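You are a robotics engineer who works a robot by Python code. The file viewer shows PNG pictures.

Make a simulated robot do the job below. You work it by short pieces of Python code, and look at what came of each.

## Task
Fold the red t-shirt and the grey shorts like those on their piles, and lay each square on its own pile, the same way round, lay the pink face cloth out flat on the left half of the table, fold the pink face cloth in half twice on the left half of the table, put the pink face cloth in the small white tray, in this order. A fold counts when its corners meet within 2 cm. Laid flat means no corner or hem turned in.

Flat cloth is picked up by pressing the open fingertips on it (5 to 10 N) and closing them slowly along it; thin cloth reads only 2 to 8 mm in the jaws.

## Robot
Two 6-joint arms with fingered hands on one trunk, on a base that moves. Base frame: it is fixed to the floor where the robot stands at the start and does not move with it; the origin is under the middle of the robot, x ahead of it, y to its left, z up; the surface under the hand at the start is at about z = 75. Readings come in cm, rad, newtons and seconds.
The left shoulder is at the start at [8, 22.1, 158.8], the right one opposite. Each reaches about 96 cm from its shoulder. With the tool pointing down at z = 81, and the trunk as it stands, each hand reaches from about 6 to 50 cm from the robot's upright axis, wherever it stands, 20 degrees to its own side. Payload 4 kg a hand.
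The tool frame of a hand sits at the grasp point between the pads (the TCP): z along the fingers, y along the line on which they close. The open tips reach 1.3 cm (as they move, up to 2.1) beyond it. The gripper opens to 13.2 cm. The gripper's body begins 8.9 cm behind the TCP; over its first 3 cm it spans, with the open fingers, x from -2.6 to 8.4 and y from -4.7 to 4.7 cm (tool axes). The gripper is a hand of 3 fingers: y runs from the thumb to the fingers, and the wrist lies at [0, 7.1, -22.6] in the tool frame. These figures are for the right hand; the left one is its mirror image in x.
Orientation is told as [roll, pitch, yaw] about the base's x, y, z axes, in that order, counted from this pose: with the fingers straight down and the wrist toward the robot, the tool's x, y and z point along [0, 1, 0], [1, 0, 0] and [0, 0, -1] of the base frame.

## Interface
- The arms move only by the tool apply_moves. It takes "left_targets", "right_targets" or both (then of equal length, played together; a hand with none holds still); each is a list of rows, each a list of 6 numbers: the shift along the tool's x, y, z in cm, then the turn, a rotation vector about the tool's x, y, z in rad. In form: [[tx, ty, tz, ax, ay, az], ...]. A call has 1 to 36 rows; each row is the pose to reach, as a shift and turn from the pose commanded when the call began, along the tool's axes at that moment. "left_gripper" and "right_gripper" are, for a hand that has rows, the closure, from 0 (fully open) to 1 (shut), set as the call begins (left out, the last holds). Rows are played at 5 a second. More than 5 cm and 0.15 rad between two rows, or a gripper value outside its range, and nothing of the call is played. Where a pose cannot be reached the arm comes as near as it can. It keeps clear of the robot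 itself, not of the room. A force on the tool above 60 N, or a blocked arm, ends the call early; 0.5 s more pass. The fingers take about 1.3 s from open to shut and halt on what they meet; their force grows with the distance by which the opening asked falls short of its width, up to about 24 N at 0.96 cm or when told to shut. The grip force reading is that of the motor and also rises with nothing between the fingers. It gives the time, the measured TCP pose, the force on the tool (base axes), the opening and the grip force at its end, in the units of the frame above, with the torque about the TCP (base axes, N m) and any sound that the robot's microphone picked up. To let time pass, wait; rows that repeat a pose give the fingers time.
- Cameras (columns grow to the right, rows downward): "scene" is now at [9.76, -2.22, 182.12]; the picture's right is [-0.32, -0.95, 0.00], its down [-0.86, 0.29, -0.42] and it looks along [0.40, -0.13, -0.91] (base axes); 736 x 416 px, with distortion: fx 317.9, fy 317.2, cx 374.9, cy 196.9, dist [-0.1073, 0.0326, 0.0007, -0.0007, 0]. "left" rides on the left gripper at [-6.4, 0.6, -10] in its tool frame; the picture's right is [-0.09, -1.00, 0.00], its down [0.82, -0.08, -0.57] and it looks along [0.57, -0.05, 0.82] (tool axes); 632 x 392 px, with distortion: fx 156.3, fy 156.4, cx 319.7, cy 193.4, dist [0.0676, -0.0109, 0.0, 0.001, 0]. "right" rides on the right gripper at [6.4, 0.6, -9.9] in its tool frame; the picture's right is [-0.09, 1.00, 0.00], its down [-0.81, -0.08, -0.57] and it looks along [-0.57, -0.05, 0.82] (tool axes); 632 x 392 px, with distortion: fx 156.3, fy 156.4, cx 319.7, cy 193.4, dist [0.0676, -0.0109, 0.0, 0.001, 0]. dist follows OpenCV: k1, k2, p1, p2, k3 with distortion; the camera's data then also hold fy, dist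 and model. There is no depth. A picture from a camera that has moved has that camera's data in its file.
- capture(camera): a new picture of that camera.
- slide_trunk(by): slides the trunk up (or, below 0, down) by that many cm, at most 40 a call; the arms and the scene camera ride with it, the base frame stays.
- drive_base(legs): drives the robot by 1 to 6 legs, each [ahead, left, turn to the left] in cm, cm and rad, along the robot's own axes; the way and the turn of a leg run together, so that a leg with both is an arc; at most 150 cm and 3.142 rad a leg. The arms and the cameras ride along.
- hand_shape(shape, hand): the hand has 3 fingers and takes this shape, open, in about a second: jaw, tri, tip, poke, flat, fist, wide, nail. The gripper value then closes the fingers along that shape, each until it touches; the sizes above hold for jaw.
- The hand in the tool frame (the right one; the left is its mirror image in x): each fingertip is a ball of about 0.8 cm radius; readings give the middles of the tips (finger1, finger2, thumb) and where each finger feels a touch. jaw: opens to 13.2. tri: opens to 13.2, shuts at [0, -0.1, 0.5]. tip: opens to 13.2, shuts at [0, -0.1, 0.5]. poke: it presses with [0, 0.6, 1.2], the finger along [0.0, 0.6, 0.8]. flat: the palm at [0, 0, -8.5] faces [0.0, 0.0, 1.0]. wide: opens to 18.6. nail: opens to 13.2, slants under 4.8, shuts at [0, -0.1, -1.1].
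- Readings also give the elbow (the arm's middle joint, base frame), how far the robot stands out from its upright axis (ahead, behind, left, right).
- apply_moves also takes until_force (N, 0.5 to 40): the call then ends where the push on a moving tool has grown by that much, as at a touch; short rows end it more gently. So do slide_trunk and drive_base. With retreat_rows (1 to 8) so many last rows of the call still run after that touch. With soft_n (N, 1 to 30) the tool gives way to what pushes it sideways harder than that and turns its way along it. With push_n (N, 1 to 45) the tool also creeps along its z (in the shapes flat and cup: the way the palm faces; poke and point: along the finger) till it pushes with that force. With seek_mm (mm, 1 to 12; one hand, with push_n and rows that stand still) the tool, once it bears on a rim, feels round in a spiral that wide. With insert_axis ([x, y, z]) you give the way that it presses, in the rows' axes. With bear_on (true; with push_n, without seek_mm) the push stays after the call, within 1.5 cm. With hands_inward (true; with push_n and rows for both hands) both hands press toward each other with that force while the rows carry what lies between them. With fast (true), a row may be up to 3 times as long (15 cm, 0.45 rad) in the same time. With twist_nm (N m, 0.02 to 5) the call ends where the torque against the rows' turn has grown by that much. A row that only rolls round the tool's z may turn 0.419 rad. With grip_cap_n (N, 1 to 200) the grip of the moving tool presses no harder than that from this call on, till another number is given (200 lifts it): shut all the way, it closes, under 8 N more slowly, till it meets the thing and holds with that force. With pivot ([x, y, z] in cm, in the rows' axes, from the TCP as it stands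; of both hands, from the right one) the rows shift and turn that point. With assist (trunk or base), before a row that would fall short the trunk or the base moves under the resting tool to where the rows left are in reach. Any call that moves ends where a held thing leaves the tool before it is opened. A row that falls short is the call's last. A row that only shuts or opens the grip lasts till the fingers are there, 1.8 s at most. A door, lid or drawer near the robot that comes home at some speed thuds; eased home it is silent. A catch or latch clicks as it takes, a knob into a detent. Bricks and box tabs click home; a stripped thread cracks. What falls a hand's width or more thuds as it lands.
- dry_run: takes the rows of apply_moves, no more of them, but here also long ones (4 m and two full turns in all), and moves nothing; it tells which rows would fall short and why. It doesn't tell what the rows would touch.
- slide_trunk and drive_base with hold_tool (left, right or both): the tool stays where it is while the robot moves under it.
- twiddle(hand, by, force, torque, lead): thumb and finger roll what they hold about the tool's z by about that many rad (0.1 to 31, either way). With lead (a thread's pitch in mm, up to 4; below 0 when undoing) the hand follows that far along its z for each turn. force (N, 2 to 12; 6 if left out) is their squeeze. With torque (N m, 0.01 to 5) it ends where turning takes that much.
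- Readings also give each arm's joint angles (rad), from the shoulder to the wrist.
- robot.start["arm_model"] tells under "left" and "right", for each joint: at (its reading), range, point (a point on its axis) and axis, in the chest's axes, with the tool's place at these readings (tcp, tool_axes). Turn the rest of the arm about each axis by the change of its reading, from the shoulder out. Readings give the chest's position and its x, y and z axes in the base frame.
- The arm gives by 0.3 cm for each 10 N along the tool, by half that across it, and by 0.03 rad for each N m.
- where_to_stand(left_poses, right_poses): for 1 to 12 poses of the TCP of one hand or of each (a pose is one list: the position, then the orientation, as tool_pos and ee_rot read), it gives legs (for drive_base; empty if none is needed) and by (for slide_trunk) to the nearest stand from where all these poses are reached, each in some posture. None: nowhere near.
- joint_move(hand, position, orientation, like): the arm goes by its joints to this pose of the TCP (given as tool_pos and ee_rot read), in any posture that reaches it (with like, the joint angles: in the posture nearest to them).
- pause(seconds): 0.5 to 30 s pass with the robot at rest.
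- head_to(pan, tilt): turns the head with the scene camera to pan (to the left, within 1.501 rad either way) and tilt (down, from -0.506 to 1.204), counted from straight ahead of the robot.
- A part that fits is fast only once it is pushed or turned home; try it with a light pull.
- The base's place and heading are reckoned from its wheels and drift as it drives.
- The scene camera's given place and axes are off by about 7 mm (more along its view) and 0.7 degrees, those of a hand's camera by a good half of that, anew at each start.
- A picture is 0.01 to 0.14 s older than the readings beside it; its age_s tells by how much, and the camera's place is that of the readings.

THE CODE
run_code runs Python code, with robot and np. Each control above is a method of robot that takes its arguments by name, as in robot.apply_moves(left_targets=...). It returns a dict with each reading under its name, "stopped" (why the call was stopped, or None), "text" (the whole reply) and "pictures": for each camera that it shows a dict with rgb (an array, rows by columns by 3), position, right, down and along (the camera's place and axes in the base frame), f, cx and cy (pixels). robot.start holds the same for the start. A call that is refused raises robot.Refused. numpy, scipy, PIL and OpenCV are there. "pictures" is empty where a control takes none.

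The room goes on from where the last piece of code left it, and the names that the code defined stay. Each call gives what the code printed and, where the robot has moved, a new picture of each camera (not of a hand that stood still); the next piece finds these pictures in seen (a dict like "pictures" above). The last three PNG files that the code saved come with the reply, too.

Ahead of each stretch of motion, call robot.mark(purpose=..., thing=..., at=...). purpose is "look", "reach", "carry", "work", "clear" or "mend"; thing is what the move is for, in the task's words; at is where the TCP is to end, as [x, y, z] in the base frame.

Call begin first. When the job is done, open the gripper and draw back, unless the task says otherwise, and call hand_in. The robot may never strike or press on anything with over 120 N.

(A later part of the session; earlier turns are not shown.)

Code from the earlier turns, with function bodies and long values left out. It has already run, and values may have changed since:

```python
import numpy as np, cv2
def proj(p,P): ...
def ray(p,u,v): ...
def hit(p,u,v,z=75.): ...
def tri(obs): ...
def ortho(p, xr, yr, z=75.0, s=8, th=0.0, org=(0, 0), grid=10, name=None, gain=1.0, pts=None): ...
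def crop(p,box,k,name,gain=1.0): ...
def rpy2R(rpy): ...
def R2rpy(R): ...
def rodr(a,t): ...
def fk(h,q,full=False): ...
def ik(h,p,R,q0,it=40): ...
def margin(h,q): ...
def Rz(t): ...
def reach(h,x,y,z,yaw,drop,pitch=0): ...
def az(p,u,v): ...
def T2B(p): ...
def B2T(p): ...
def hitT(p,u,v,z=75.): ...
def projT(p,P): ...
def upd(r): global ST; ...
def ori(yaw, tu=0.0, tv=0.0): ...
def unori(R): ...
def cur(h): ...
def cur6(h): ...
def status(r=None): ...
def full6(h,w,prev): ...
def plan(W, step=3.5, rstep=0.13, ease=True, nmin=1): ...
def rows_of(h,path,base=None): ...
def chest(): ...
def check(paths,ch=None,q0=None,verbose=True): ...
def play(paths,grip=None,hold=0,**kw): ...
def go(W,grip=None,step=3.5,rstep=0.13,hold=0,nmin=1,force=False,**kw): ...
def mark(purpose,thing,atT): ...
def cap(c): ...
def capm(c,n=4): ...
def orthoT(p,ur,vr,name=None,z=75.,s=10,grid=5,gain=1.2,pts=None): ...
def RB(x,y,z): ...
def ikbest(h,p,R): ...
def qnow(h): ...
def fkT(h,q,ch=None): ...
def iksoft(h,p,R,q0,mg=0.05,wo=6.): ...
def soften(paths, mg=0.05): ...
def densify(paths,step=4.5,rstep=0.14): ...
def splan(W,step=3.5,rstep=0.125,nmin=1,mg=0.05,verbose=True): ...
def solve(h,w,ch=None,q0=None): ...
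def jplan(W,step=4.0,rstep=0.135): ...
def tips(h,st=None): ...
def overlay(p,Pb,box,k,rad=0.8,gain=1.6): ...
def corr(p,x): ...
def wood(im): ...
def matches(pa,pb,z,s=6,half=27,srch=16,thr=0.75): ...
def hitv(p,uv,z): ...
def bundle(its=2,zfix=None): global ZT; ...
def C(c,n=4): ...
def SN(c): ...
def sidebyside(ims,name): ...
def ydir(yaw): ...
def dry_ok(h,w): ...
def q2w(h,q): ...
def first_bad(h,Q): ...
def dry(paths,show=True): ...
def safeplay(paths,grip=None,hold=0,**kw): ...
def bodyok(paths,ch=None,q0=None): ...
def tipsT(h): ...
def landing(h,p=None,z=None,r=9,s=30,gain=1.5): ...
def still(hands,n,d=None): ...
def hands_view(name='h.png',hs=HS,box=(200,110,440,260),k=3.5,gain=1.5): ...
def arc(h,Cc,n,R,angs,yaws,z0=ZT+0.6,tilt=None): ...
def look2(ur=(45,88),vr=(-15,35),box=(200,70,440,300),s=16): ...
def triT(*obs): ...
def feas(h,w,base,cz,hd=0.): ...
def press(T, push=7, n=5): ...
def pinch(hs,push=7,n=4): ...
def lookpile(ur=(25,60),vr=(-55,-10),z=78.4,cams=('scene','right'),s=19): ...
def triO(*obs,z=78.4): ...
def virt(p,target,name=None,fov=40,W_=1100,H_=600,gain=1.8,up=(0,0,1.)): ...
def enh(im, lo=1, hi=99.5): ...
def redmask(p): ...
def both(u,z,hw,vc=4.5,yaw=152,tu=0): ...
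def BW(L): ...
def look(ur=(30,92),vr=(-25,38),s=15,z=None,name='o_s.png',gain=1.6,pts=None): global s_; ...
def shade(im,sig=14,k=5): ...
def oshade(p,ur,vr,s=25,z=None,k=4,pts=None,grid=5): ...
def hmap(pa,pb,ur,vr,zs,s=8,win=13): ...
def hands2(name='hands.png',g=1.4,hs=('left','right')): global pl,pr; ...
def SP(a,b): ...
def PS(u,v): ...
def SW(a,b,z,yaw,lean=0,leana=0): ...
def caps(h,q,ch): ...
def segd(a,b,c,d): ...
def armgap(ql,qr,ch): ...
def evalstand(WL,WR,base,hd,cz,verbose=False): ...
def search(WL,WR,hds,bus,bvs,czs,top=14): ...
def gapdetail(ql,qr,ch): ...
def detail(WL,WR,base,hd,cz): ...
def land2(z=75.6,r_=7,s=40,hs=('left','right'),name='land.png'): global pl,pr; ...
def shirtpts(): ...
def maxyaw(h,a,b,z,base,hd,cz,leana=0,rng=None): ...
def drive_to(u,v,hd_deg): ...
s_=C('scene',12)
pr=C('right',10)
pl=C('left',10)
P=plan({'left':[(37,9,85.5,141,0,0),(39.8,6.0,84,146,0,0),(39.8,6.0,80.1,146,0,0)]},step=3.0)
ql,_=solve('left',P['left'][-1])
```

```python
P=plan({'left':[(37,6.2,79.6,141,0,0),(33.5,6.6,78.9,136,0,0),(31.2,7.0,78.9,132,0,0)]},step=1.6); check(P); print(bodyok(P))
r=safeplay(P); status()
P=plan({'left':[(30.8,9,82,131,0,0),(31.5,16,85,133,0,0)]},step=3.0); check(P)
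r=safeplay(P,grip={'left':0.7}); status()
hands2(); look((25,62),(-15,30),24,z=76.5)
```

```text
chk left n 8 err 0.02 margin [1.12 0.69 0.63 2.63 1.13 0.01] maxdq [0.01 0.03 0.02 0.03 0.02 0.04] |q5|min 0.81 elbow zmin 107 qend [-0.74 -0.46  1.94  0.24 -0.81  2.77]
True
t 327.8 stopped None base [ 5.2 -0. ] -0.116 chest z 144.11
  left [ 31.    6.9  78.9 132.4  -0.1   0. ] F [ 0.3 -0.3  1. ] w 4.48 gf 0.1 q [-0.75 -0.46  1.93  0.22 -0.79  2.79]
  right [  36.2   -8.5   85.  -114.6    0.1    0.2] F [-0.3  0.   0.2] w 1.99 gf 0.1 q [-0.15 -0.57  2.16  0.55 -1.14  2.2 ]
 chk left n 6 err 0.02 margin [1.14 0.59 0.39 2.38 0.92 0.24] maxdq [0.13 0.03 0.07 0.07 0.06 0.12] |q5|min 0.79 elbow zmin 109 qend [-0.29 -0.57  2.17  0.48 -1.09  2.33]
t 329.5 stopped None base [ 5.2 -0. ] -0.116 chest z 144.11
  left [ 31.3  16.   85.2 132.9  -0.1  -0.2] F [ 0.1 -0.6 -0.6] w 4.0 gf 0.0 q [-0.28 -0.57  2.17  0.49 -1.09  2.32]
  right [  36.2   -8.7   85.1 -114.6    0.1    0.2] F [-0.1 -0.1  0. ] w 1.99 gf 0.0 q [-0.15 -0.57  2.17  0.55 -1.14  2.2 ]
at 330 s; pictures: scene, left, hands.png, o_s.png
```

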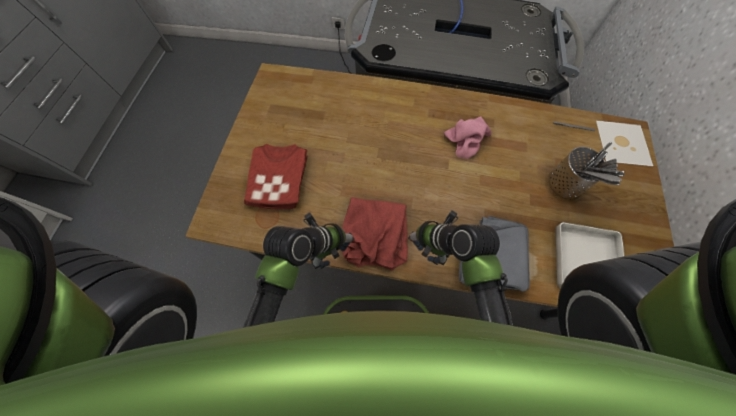

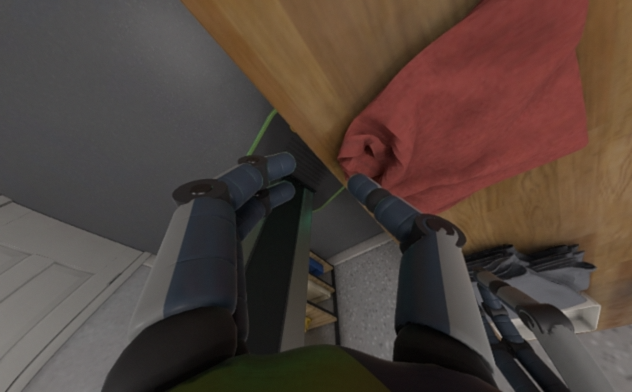

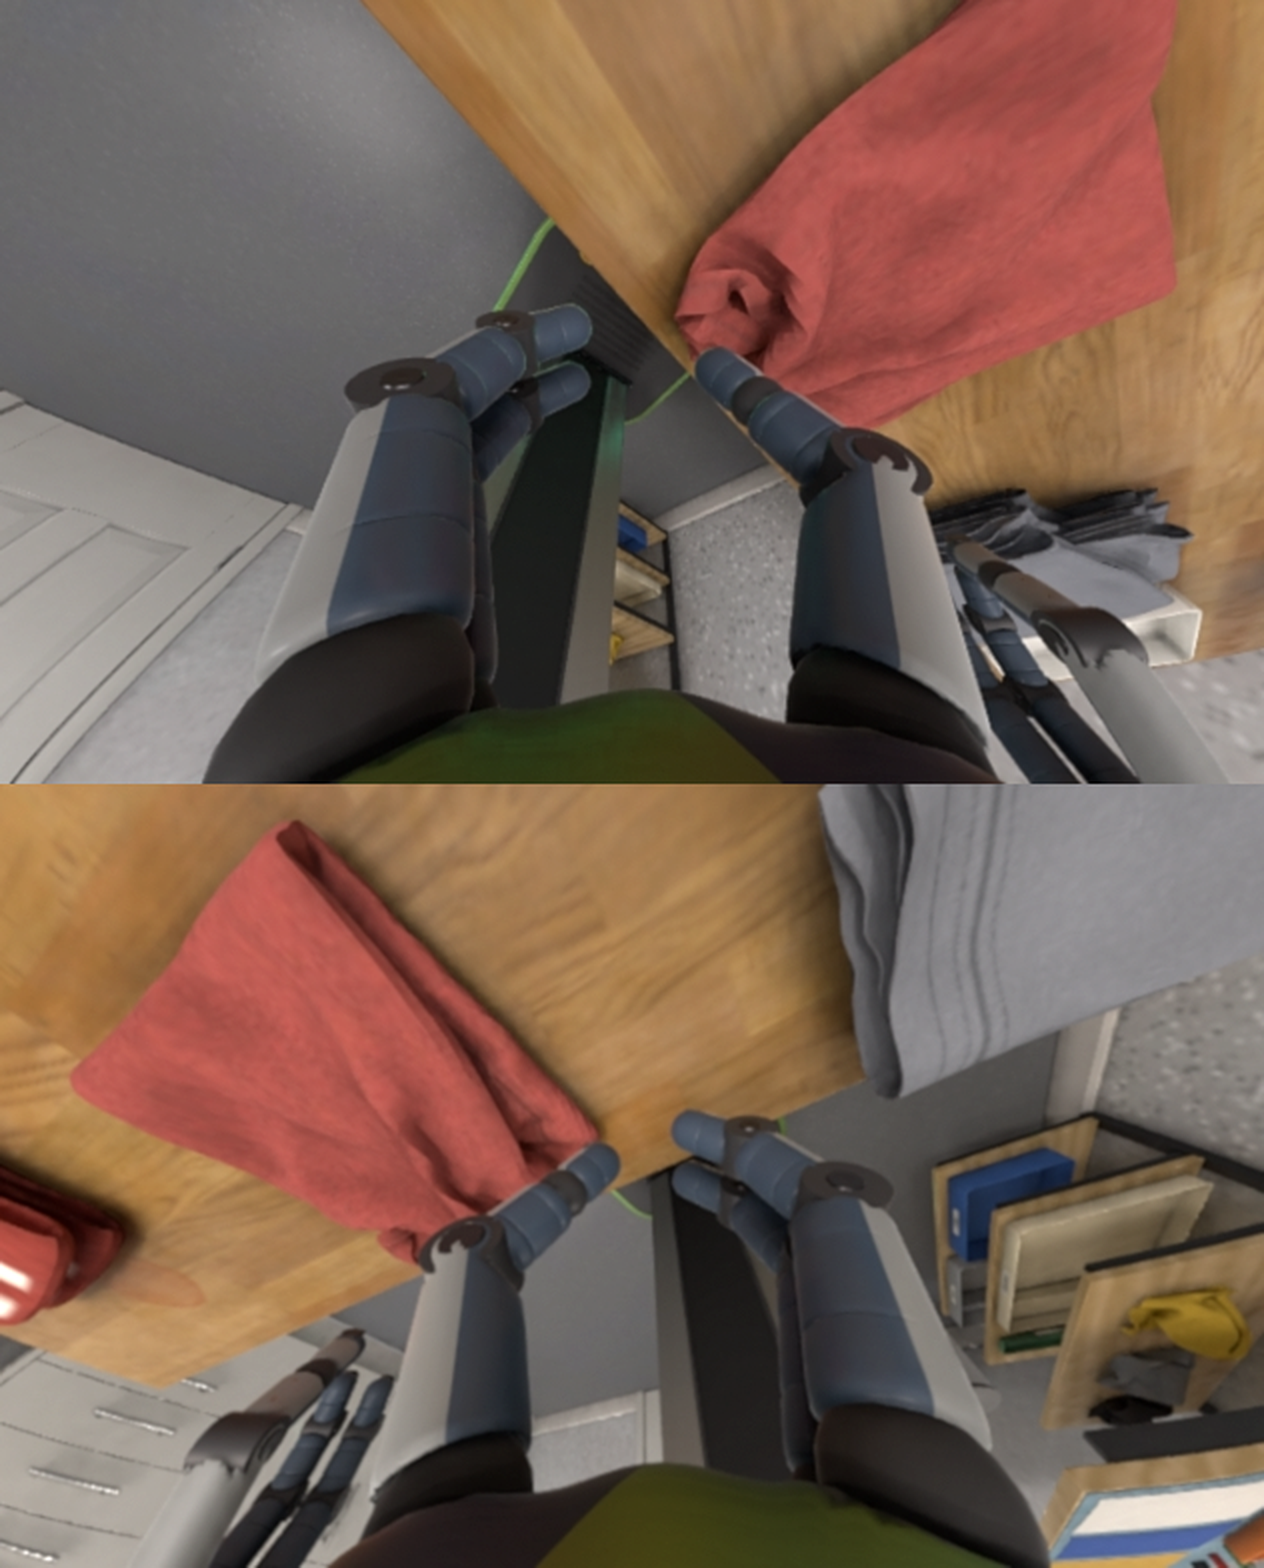

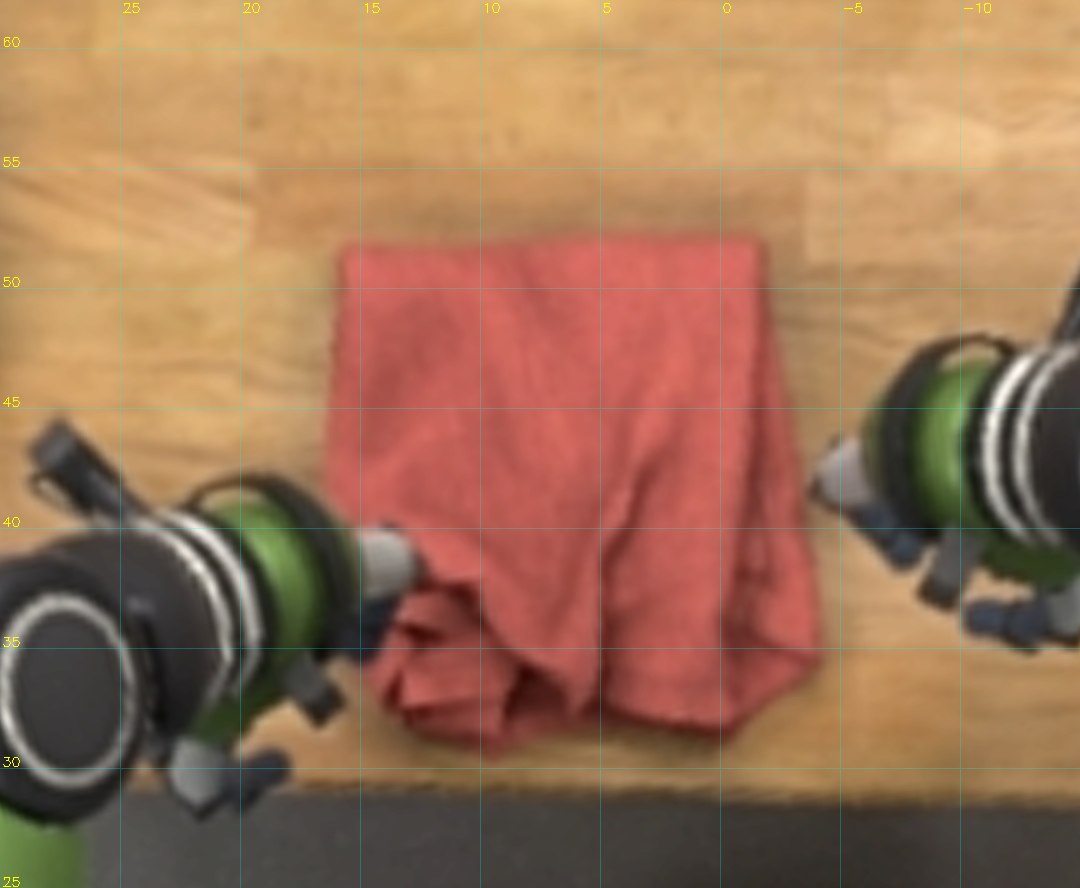

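```python
s_=C('scene',12); pr=C('right',10); pl=C('left',10)
crop(pr,(130,110,320,260),6,'a.png',gain=1.7)
crop(pl,(320,70,480,230),6,'c.png',gain=1.7)
crop(s_,(335,190,420,275),12,'b.png',gain=1.9)
```

```text
at 330 s; pictures: a.png, c.png, b.png
```

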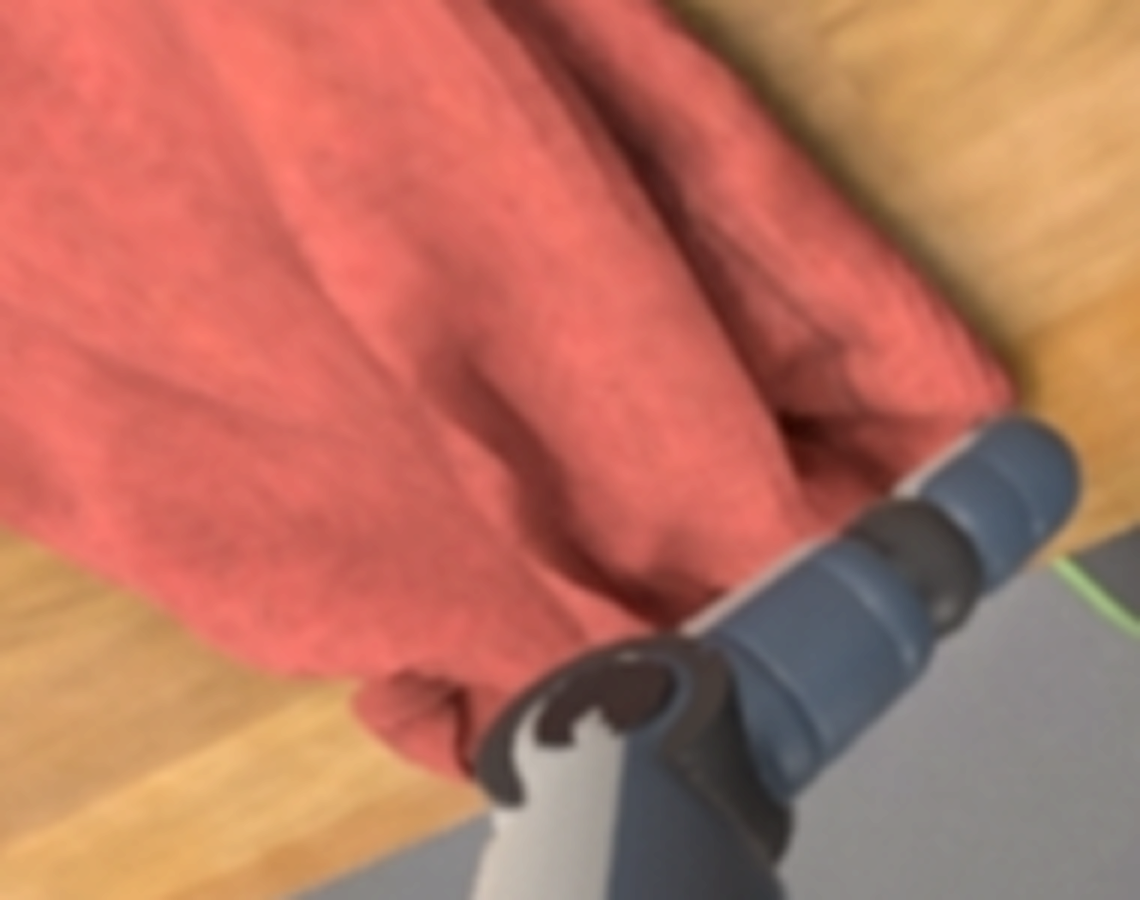

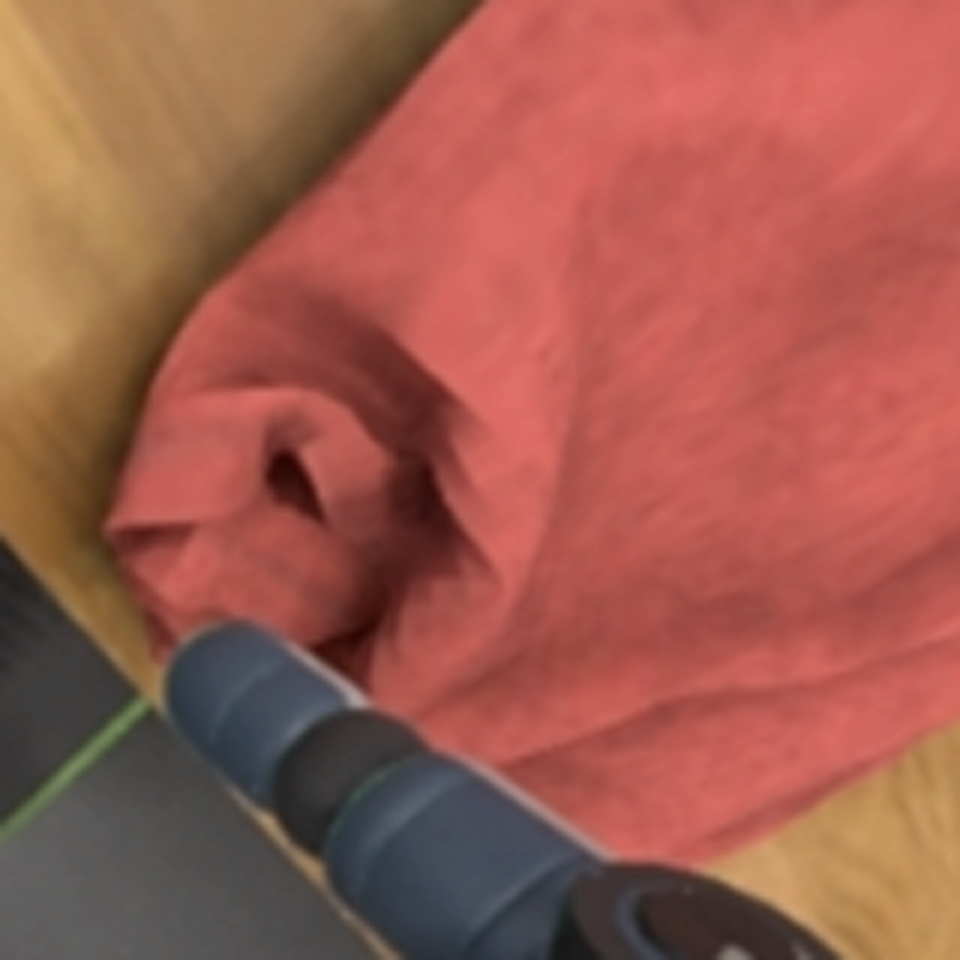

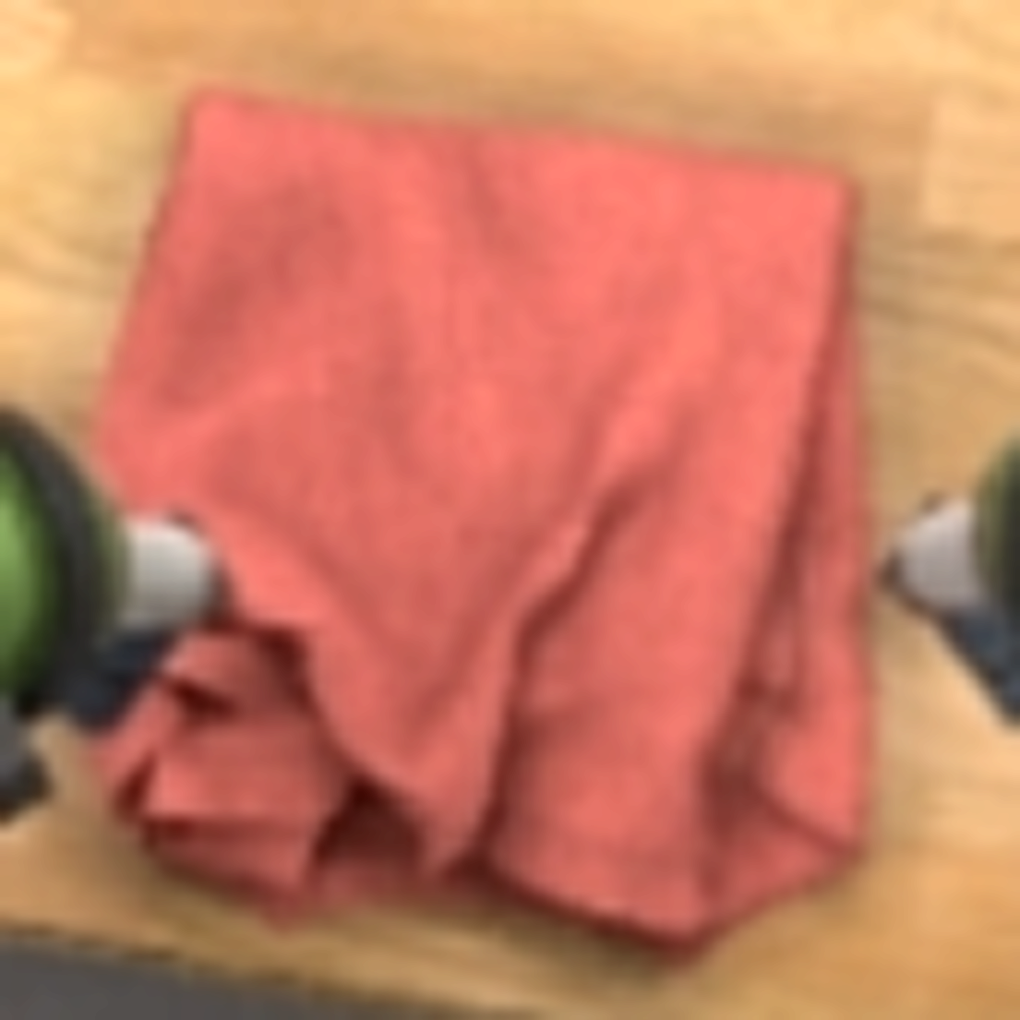

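```python
mark('mend','red t-shirt',[33.6,0.8,77.6])
P=plan({'right':[(34,-1,83.5,-112,0,0),(33.7,0.8,81,-110,0,0),(33.7,0.8,77.7,-110,0,0)]},step=2.6); check(P); print(bodyok(P))
qr,_=solve('right',P['right'][-1]); print(gapdetail(qnow('left'),qr,chest()))
r=safeplay(P,grip={'right':0.7}); status()
hands2()
```

```text
chk right n 8 err 0.01 margin [1.25 0.58 0.39 2.33 0.88 0.42] maxdq [0.12 0.03 0.07 0.06 0.06 0.11] |q5|min 0.83 elbow zmin 109 qend [-0.61 -0.45  1.89  0.38 -0.83  2.53]
True
[(6.0, 'body', 'body'), (6.1, 'thumb', 'body')]
t 331.5 stopped None base [ 5.2 -0. ] -0.116 chest z 144.11
  left [ 31.4  16.   85.2 132.9  -0.1  -0.1] F [-0.2 -0.6  0.6] w 4.0 gf 0.1 q [-0.29 -0.57  2.17  0.49 -1.09  2.32]
  right [  33.9    0.9   77.5 -110.4   -0.1    0. ] F [-0.1 -0.5  0.6] w 3.94 gf 0.0 q [-0.62 -0.44  1.87  0.37 -0.81  2.55]
at 332 s; pictures: scene, right, hands.png
```

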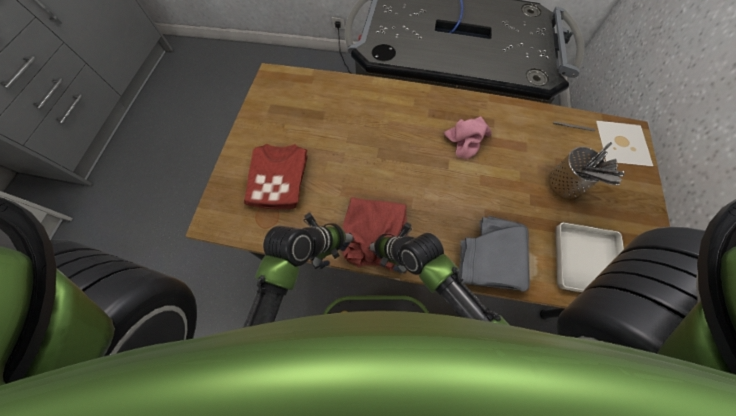

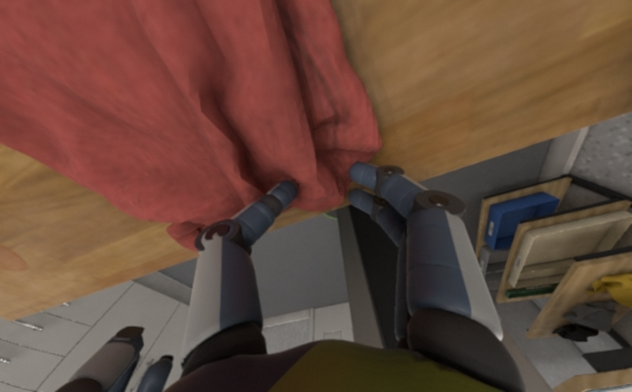

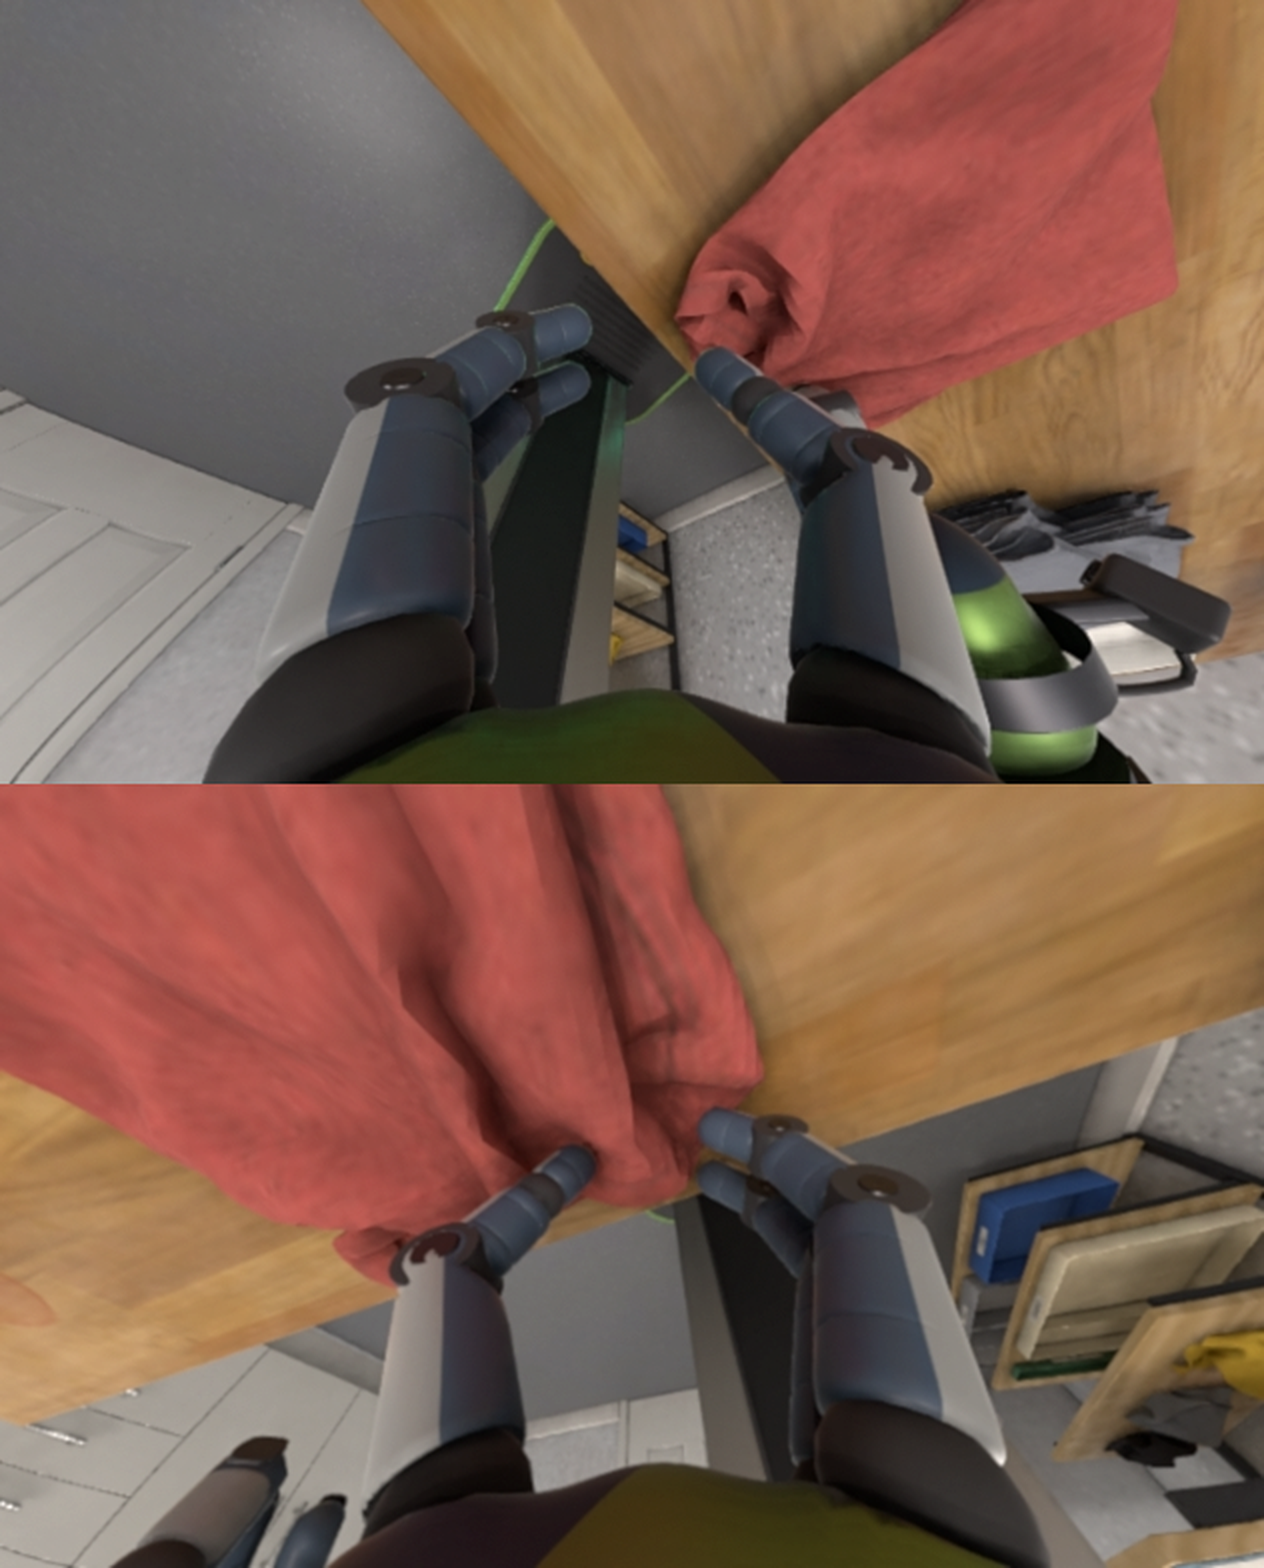

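```python
r=upd(robot.apply_moves(**still(['right'],4),right_gripper=1.0,grip_cap_n=7)); status()
P=plan({'right':[(34.1,0.6,79.3,-110,0,0),(34.9,-2.2,79.3,-108,0,0)]},step=1.5); check(P)
r=safeplay(P,grip={'right':1.0},grip_cap_n=200); status()
hands2(); look((25,62),(-15,30),24,z=76.5)
```

```text
t 333.3 stopped None base [ 5.2 -0. ] -0.116 chest z 144.11
  left [ 31.4  16.   85.2 132.9  -0.1  -0.1] F [-0.6  0.6  0.3] w 4.0 gf 0.2 q [-0.29 -0.57  2.17  0.49 -1.09  2.32]
  right [  33.9    0.9   77.5 -110.4   -0.     0. ] F [0.8 0.  0.4] w 0.0 gf 0.1 q [-0.62 -0.44  1.87  0.37 -0.81  2.55]
 chk right n 5 err 0.01 margin [1.26 0.67 0.6  2.37 1.06 0.46] maxdq [0.06 0.01 0.04 0.05 0.04 0.09] |q5|min 0.81 elbow zmin 109 qend [-0.45 -0.49  1.96  0.49 -0.95  2.32]
t 335.0 stopped None base [ 5.2 -0. ] -0.116 chest z 144.11
  left [ 31.4  16.   85.2 132.9  -0.1  -0.1] F [ 0.7  0.1 -0.1] w 4.0 gf 0.1 q [-0.29 -0.57  2.17  0.49 -1.09  2.32]
  right [  34.8   -2.1   79.4 -107.8   -0.1    0.1] F [-0.6 -0.8 -0.7] w 0.0 gf 23.7 q [-0.46 -0.48  1.95  0.49 -0.93  2.33]
at 335 s; pictures: scene, right, hands.png, o_s.png
```

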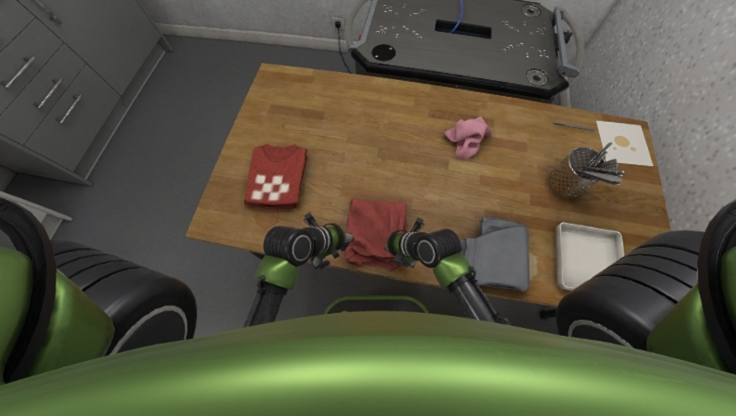

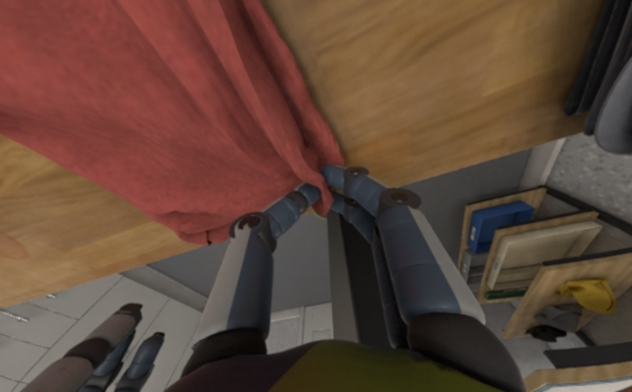

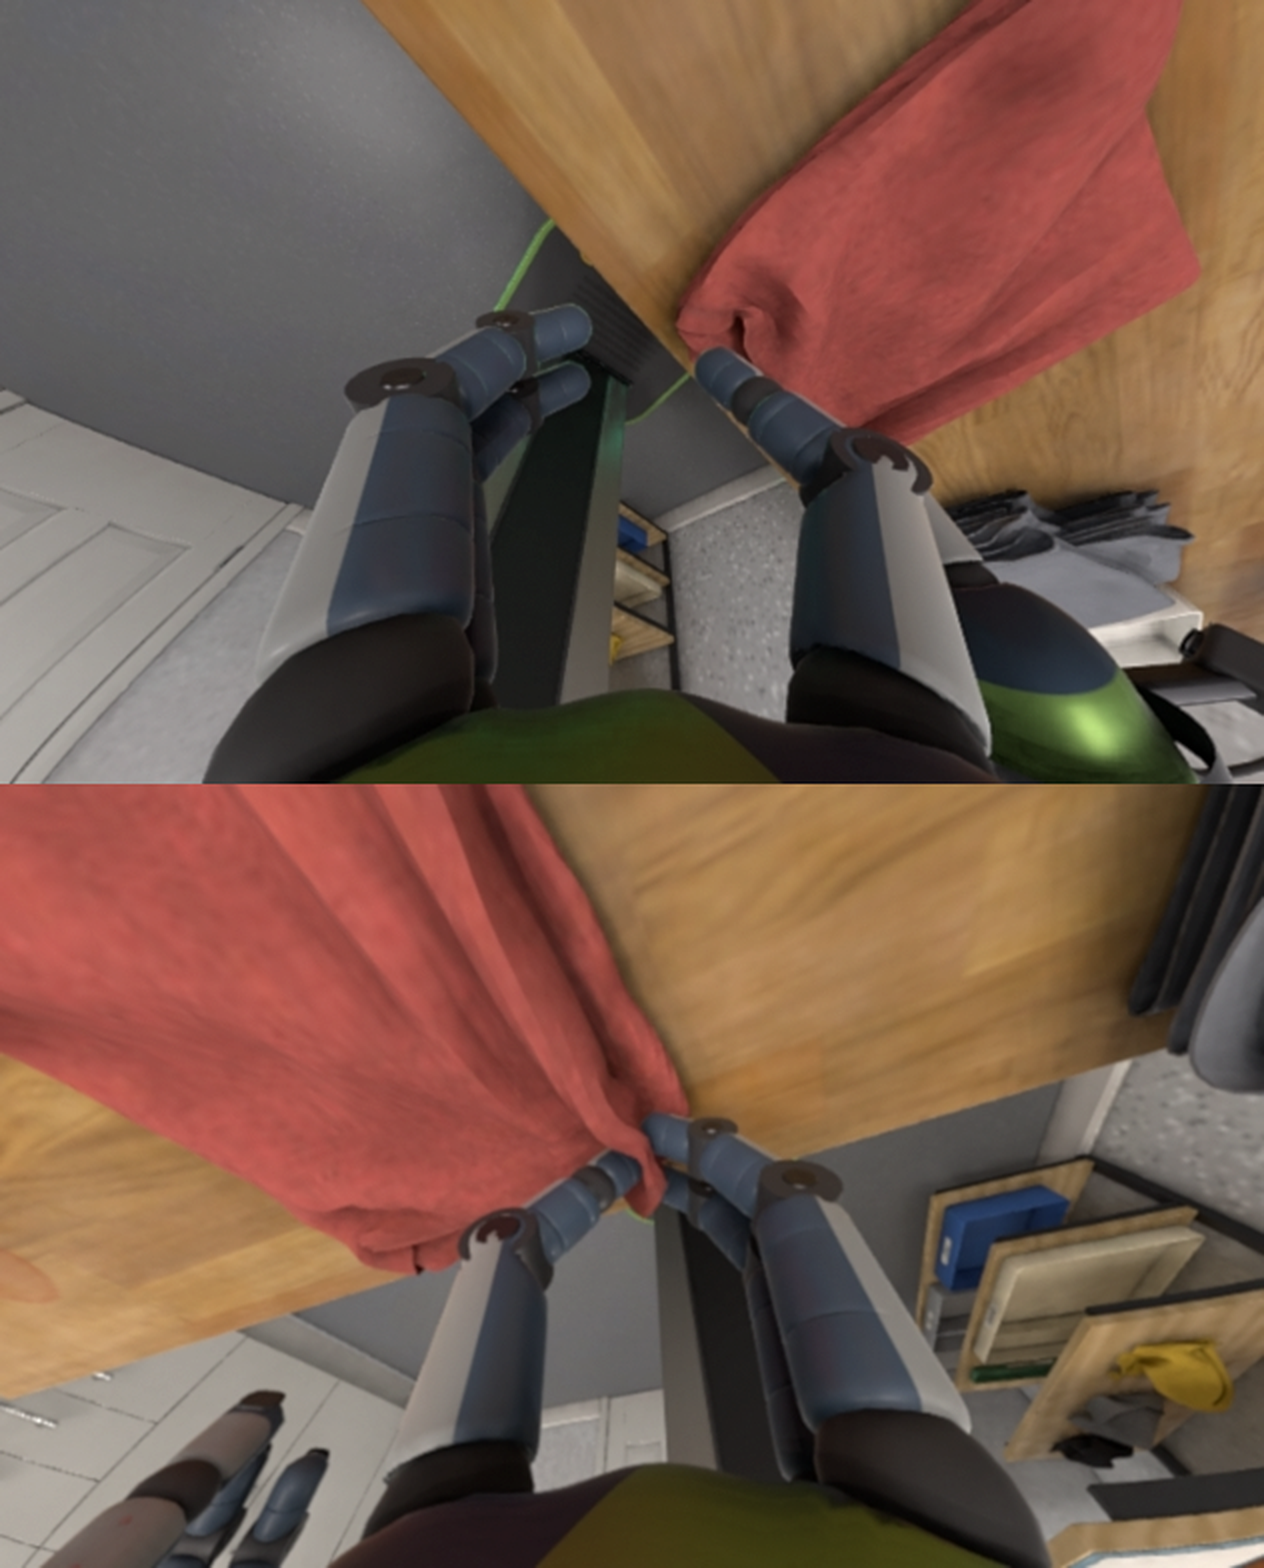

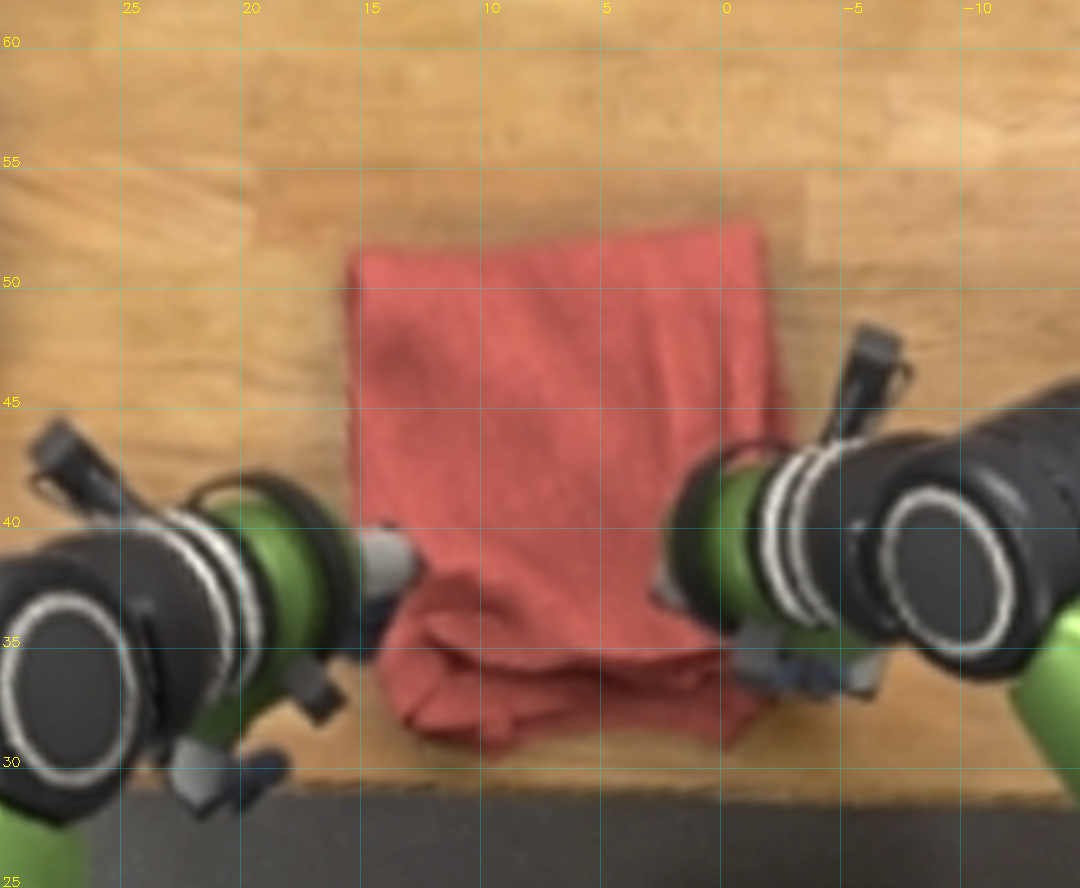

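```python
P=plan({'right':[(34.6,-2.4,77.9,-110,0,0)]},step=1.5); r=safeplay(P)
mark('reach','red t-shirt',[34.1,4.8,77])
r=upd(robot.apply_moves(**still(['right'],1),right_gripper=0.73))
P=plan({'left':[(32.5,14.2,83.5,138,0,0),(33.7,12.3,81.3,144,0,0)],'right':[(34.5,-2.6,80,-115,0,0),(34.45,-2.65,81.3,-124,0,0)]},step=2.0); check(P); print(bodyok(P))
r=safeplay(P,grip={'left':0.69}); status()
land2(z=76.6)
hands2()
```

```text
chk left n 5 err 0.02 margin [1.35 0.59 0.4  2.4  0.94 0.23] maxdq [0.07 0.02 0.05 0.07 0.07 0.12] |q5|min 0.87 elbow zmin 109 qend [-0.52 -0.49  2.02  0.23 -0.87  2.78]
 chk right n 5 err 0.01 margin [1.33 0.62 0.52 2.4  1.11 0.22] maxdq [0.03 0.01 0.04 0.09 0.02 0.14] |q5|min 0.85 elbow zmin 109 qend [-0.54 -0.54  2.05  0.23 -0.85  2.78]
True
t 338.4 stopped None base [ 5.2 -0. ] -0.116 chest z 144.11
  left [ 33.9  12.1  81.  143.9  -0.1   0.1] F [ 0.1  0.2 -0.8] w 4.12 gf 0.0 q [-0.52 -0.48  2.    0.23 -0.86  2.77]
  right [  34.5   -2.5   81.5 -123.9   -0.2    0.3] F [-0.3  0.1 -0.2] w 3.65 gf 0.1 q [-0.55 -0.53  2.04  0.23 -0.83  2.78]
at 338 s; pictures: scene, right, left, land.png, hands.png
```

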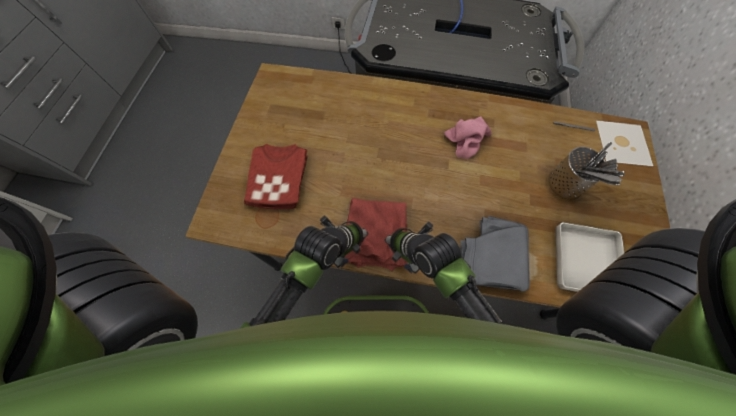

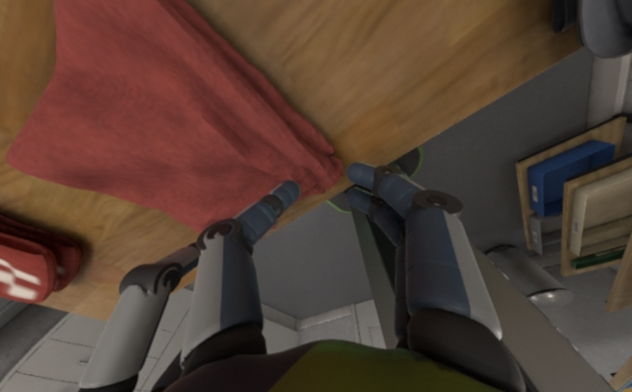

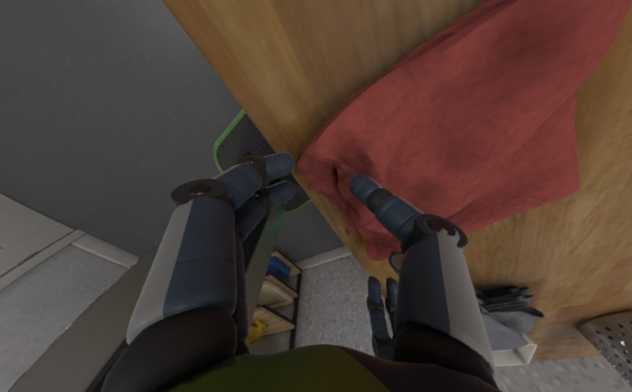

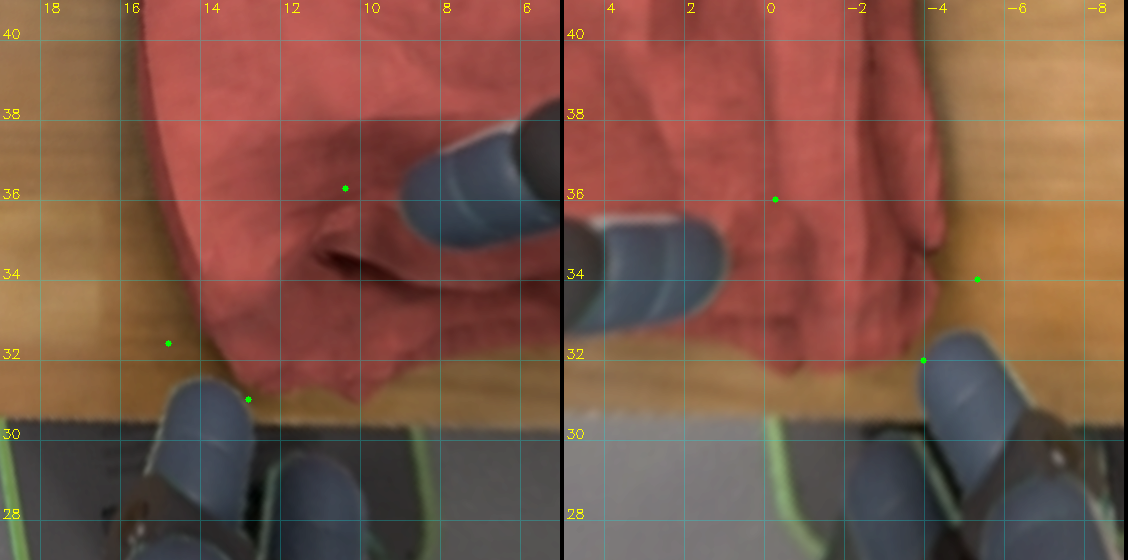

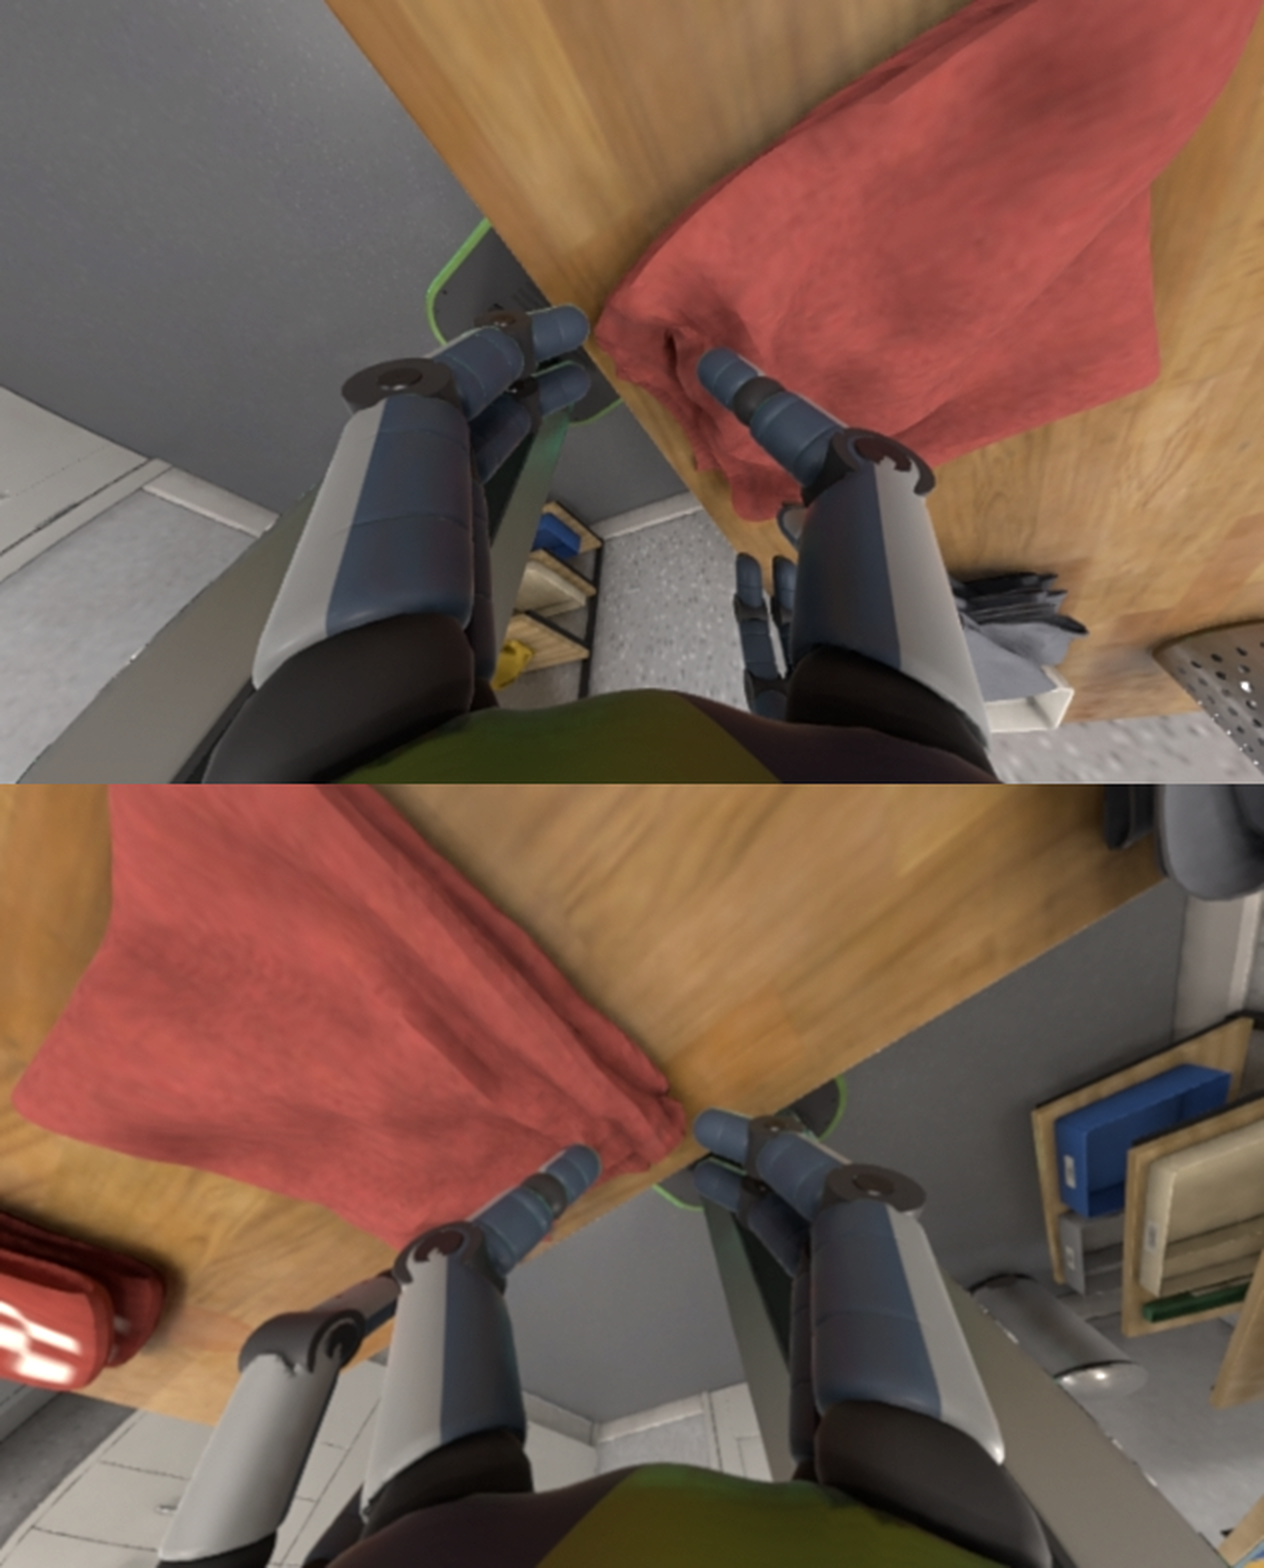

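```python
gl2=np.array([33.2,12.65,77.7,144,0,0]); gr2=np.array([34.2,-3.0,77.7,-124,0,0])
P=plan({'left':[gl2],'right':[gr2]},step=2.0); check(P); r=safeplay(P)
r=press({'left':gl2,'right':gr2},push=8,n=5); status()
r=pinch(['left','right'],push=8); status()
mark('carry','red t-shirt',[36.5,5,83.5])
P=plan({'left':[(33.8,12.7,79.5,144,0,0),(36.3,13.3,83.5,145,0,0)],'right':[(34.8,-2.9,79.5,-124,0,0),(37.6,-2.4,83.5,-126,0,0)]},step=2.0); check(P); r=safeplay(P); status()
hands2(); look((25,62),(-15,30),24,z=76.5)
```

```text
chk left n 2 err 0.00 margin [1.35 0.67 0.6  2.6  1.19 0.25] maxdq [0.01 0.   0.05 0.02 0.05 0.03] |q5|min 0.77 elbow zmin 109 qend [-0.51 -0.49  1.91  0.26 -0.77  2.73]
 chk right n 2 err 0.00 margin [1.33 0.62 0.57 2.6  1.21 0.24] maxdq [0.01 0.01 0.06 0.02 0.05 0.02] |q5|min 0.75 elbow zmin 110 qend [-0.54 -0.53  1.94  0.26 -0.75  2.74]
t 341.0 stopped None base [ 5.2 -0. ] -0.116 chest z 144.22
  left [ 33.4  12.3  77.  143.9   0.4  -0.1] F [-0.4 -0.2  5.7] w 3.88 gf 0.0 q [-0.52 -0.48  1.88  0.27 -0.74  2.72]
  right [  34.2   -2.9   76.9 -124.     0.8    0.7] F [-0.6  0.5  6.5] w 3.48 gf 0.0 q [-0.54 -0.52  1.9   0.27 -0.7   2.72]
after slow close {'left': 0.88, 'right': 0.65}
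t 344.2 stopped None base [ 5.2 -0. ] -0.116 chest z 144.14
  left [ 33.4  12.4  76.9 143.9   0.3  -0.1] F [ 2.2 -1.   6.7] w 0.77 gf 24.2 q [-0.52 -0.48  1.87  0.27 -0.74  2.72]
  right [  34.3   -2.8   76.7 -124.     0.7    0.7] F [1.  2.9 7.8] w 0.65 gf 23.9 q [-0.54 -0.52  1.89  0.27 -0.7   2.73]
 chk left n 6 err 0.02 margin [1.36 0.67 0.51 2.59 1.04 0.28] maxdq [0.02 0.02 0.04 0.   0.05 0.01] |q5|min 0.73 elbow zmin 109 qend [-0.44 -0.44  2.05  0.27 -0.97  2.72]
 chk right n 6 err 0.02 margin [1.33 0.63 0.49 2.6  1.06 0.25] maxdq [0.02 0.02 0.05 0.01 0.06 0.01] |q5|min 0.69 elbow zmin 109 qend [-0.46 -0.47  2.07  0.25 -0.95  2.76]
t 346.1 stopped None base [ 5.2 -0. ] -0.116 chest z 144.26
  left [ 36.2  13.6  83.3 144.7  -0.1   0.4] F [ 0.   0.  -0.1] w 0.75 gf 23.4 q [-0.44 -0.44  2.04  0.26 -0.96  2.71]
  right [  37.4   -2.5   83.4 -126.1   -0.3   -0.4] F [-0.2  0.1 -0.2] w 0.66 gf 24.2 q [-0.47 -0.47  2.06  0.24 -0.94  2.76]
at 347 s; pictures: scene, right, left, hands.png, o_s.png
```

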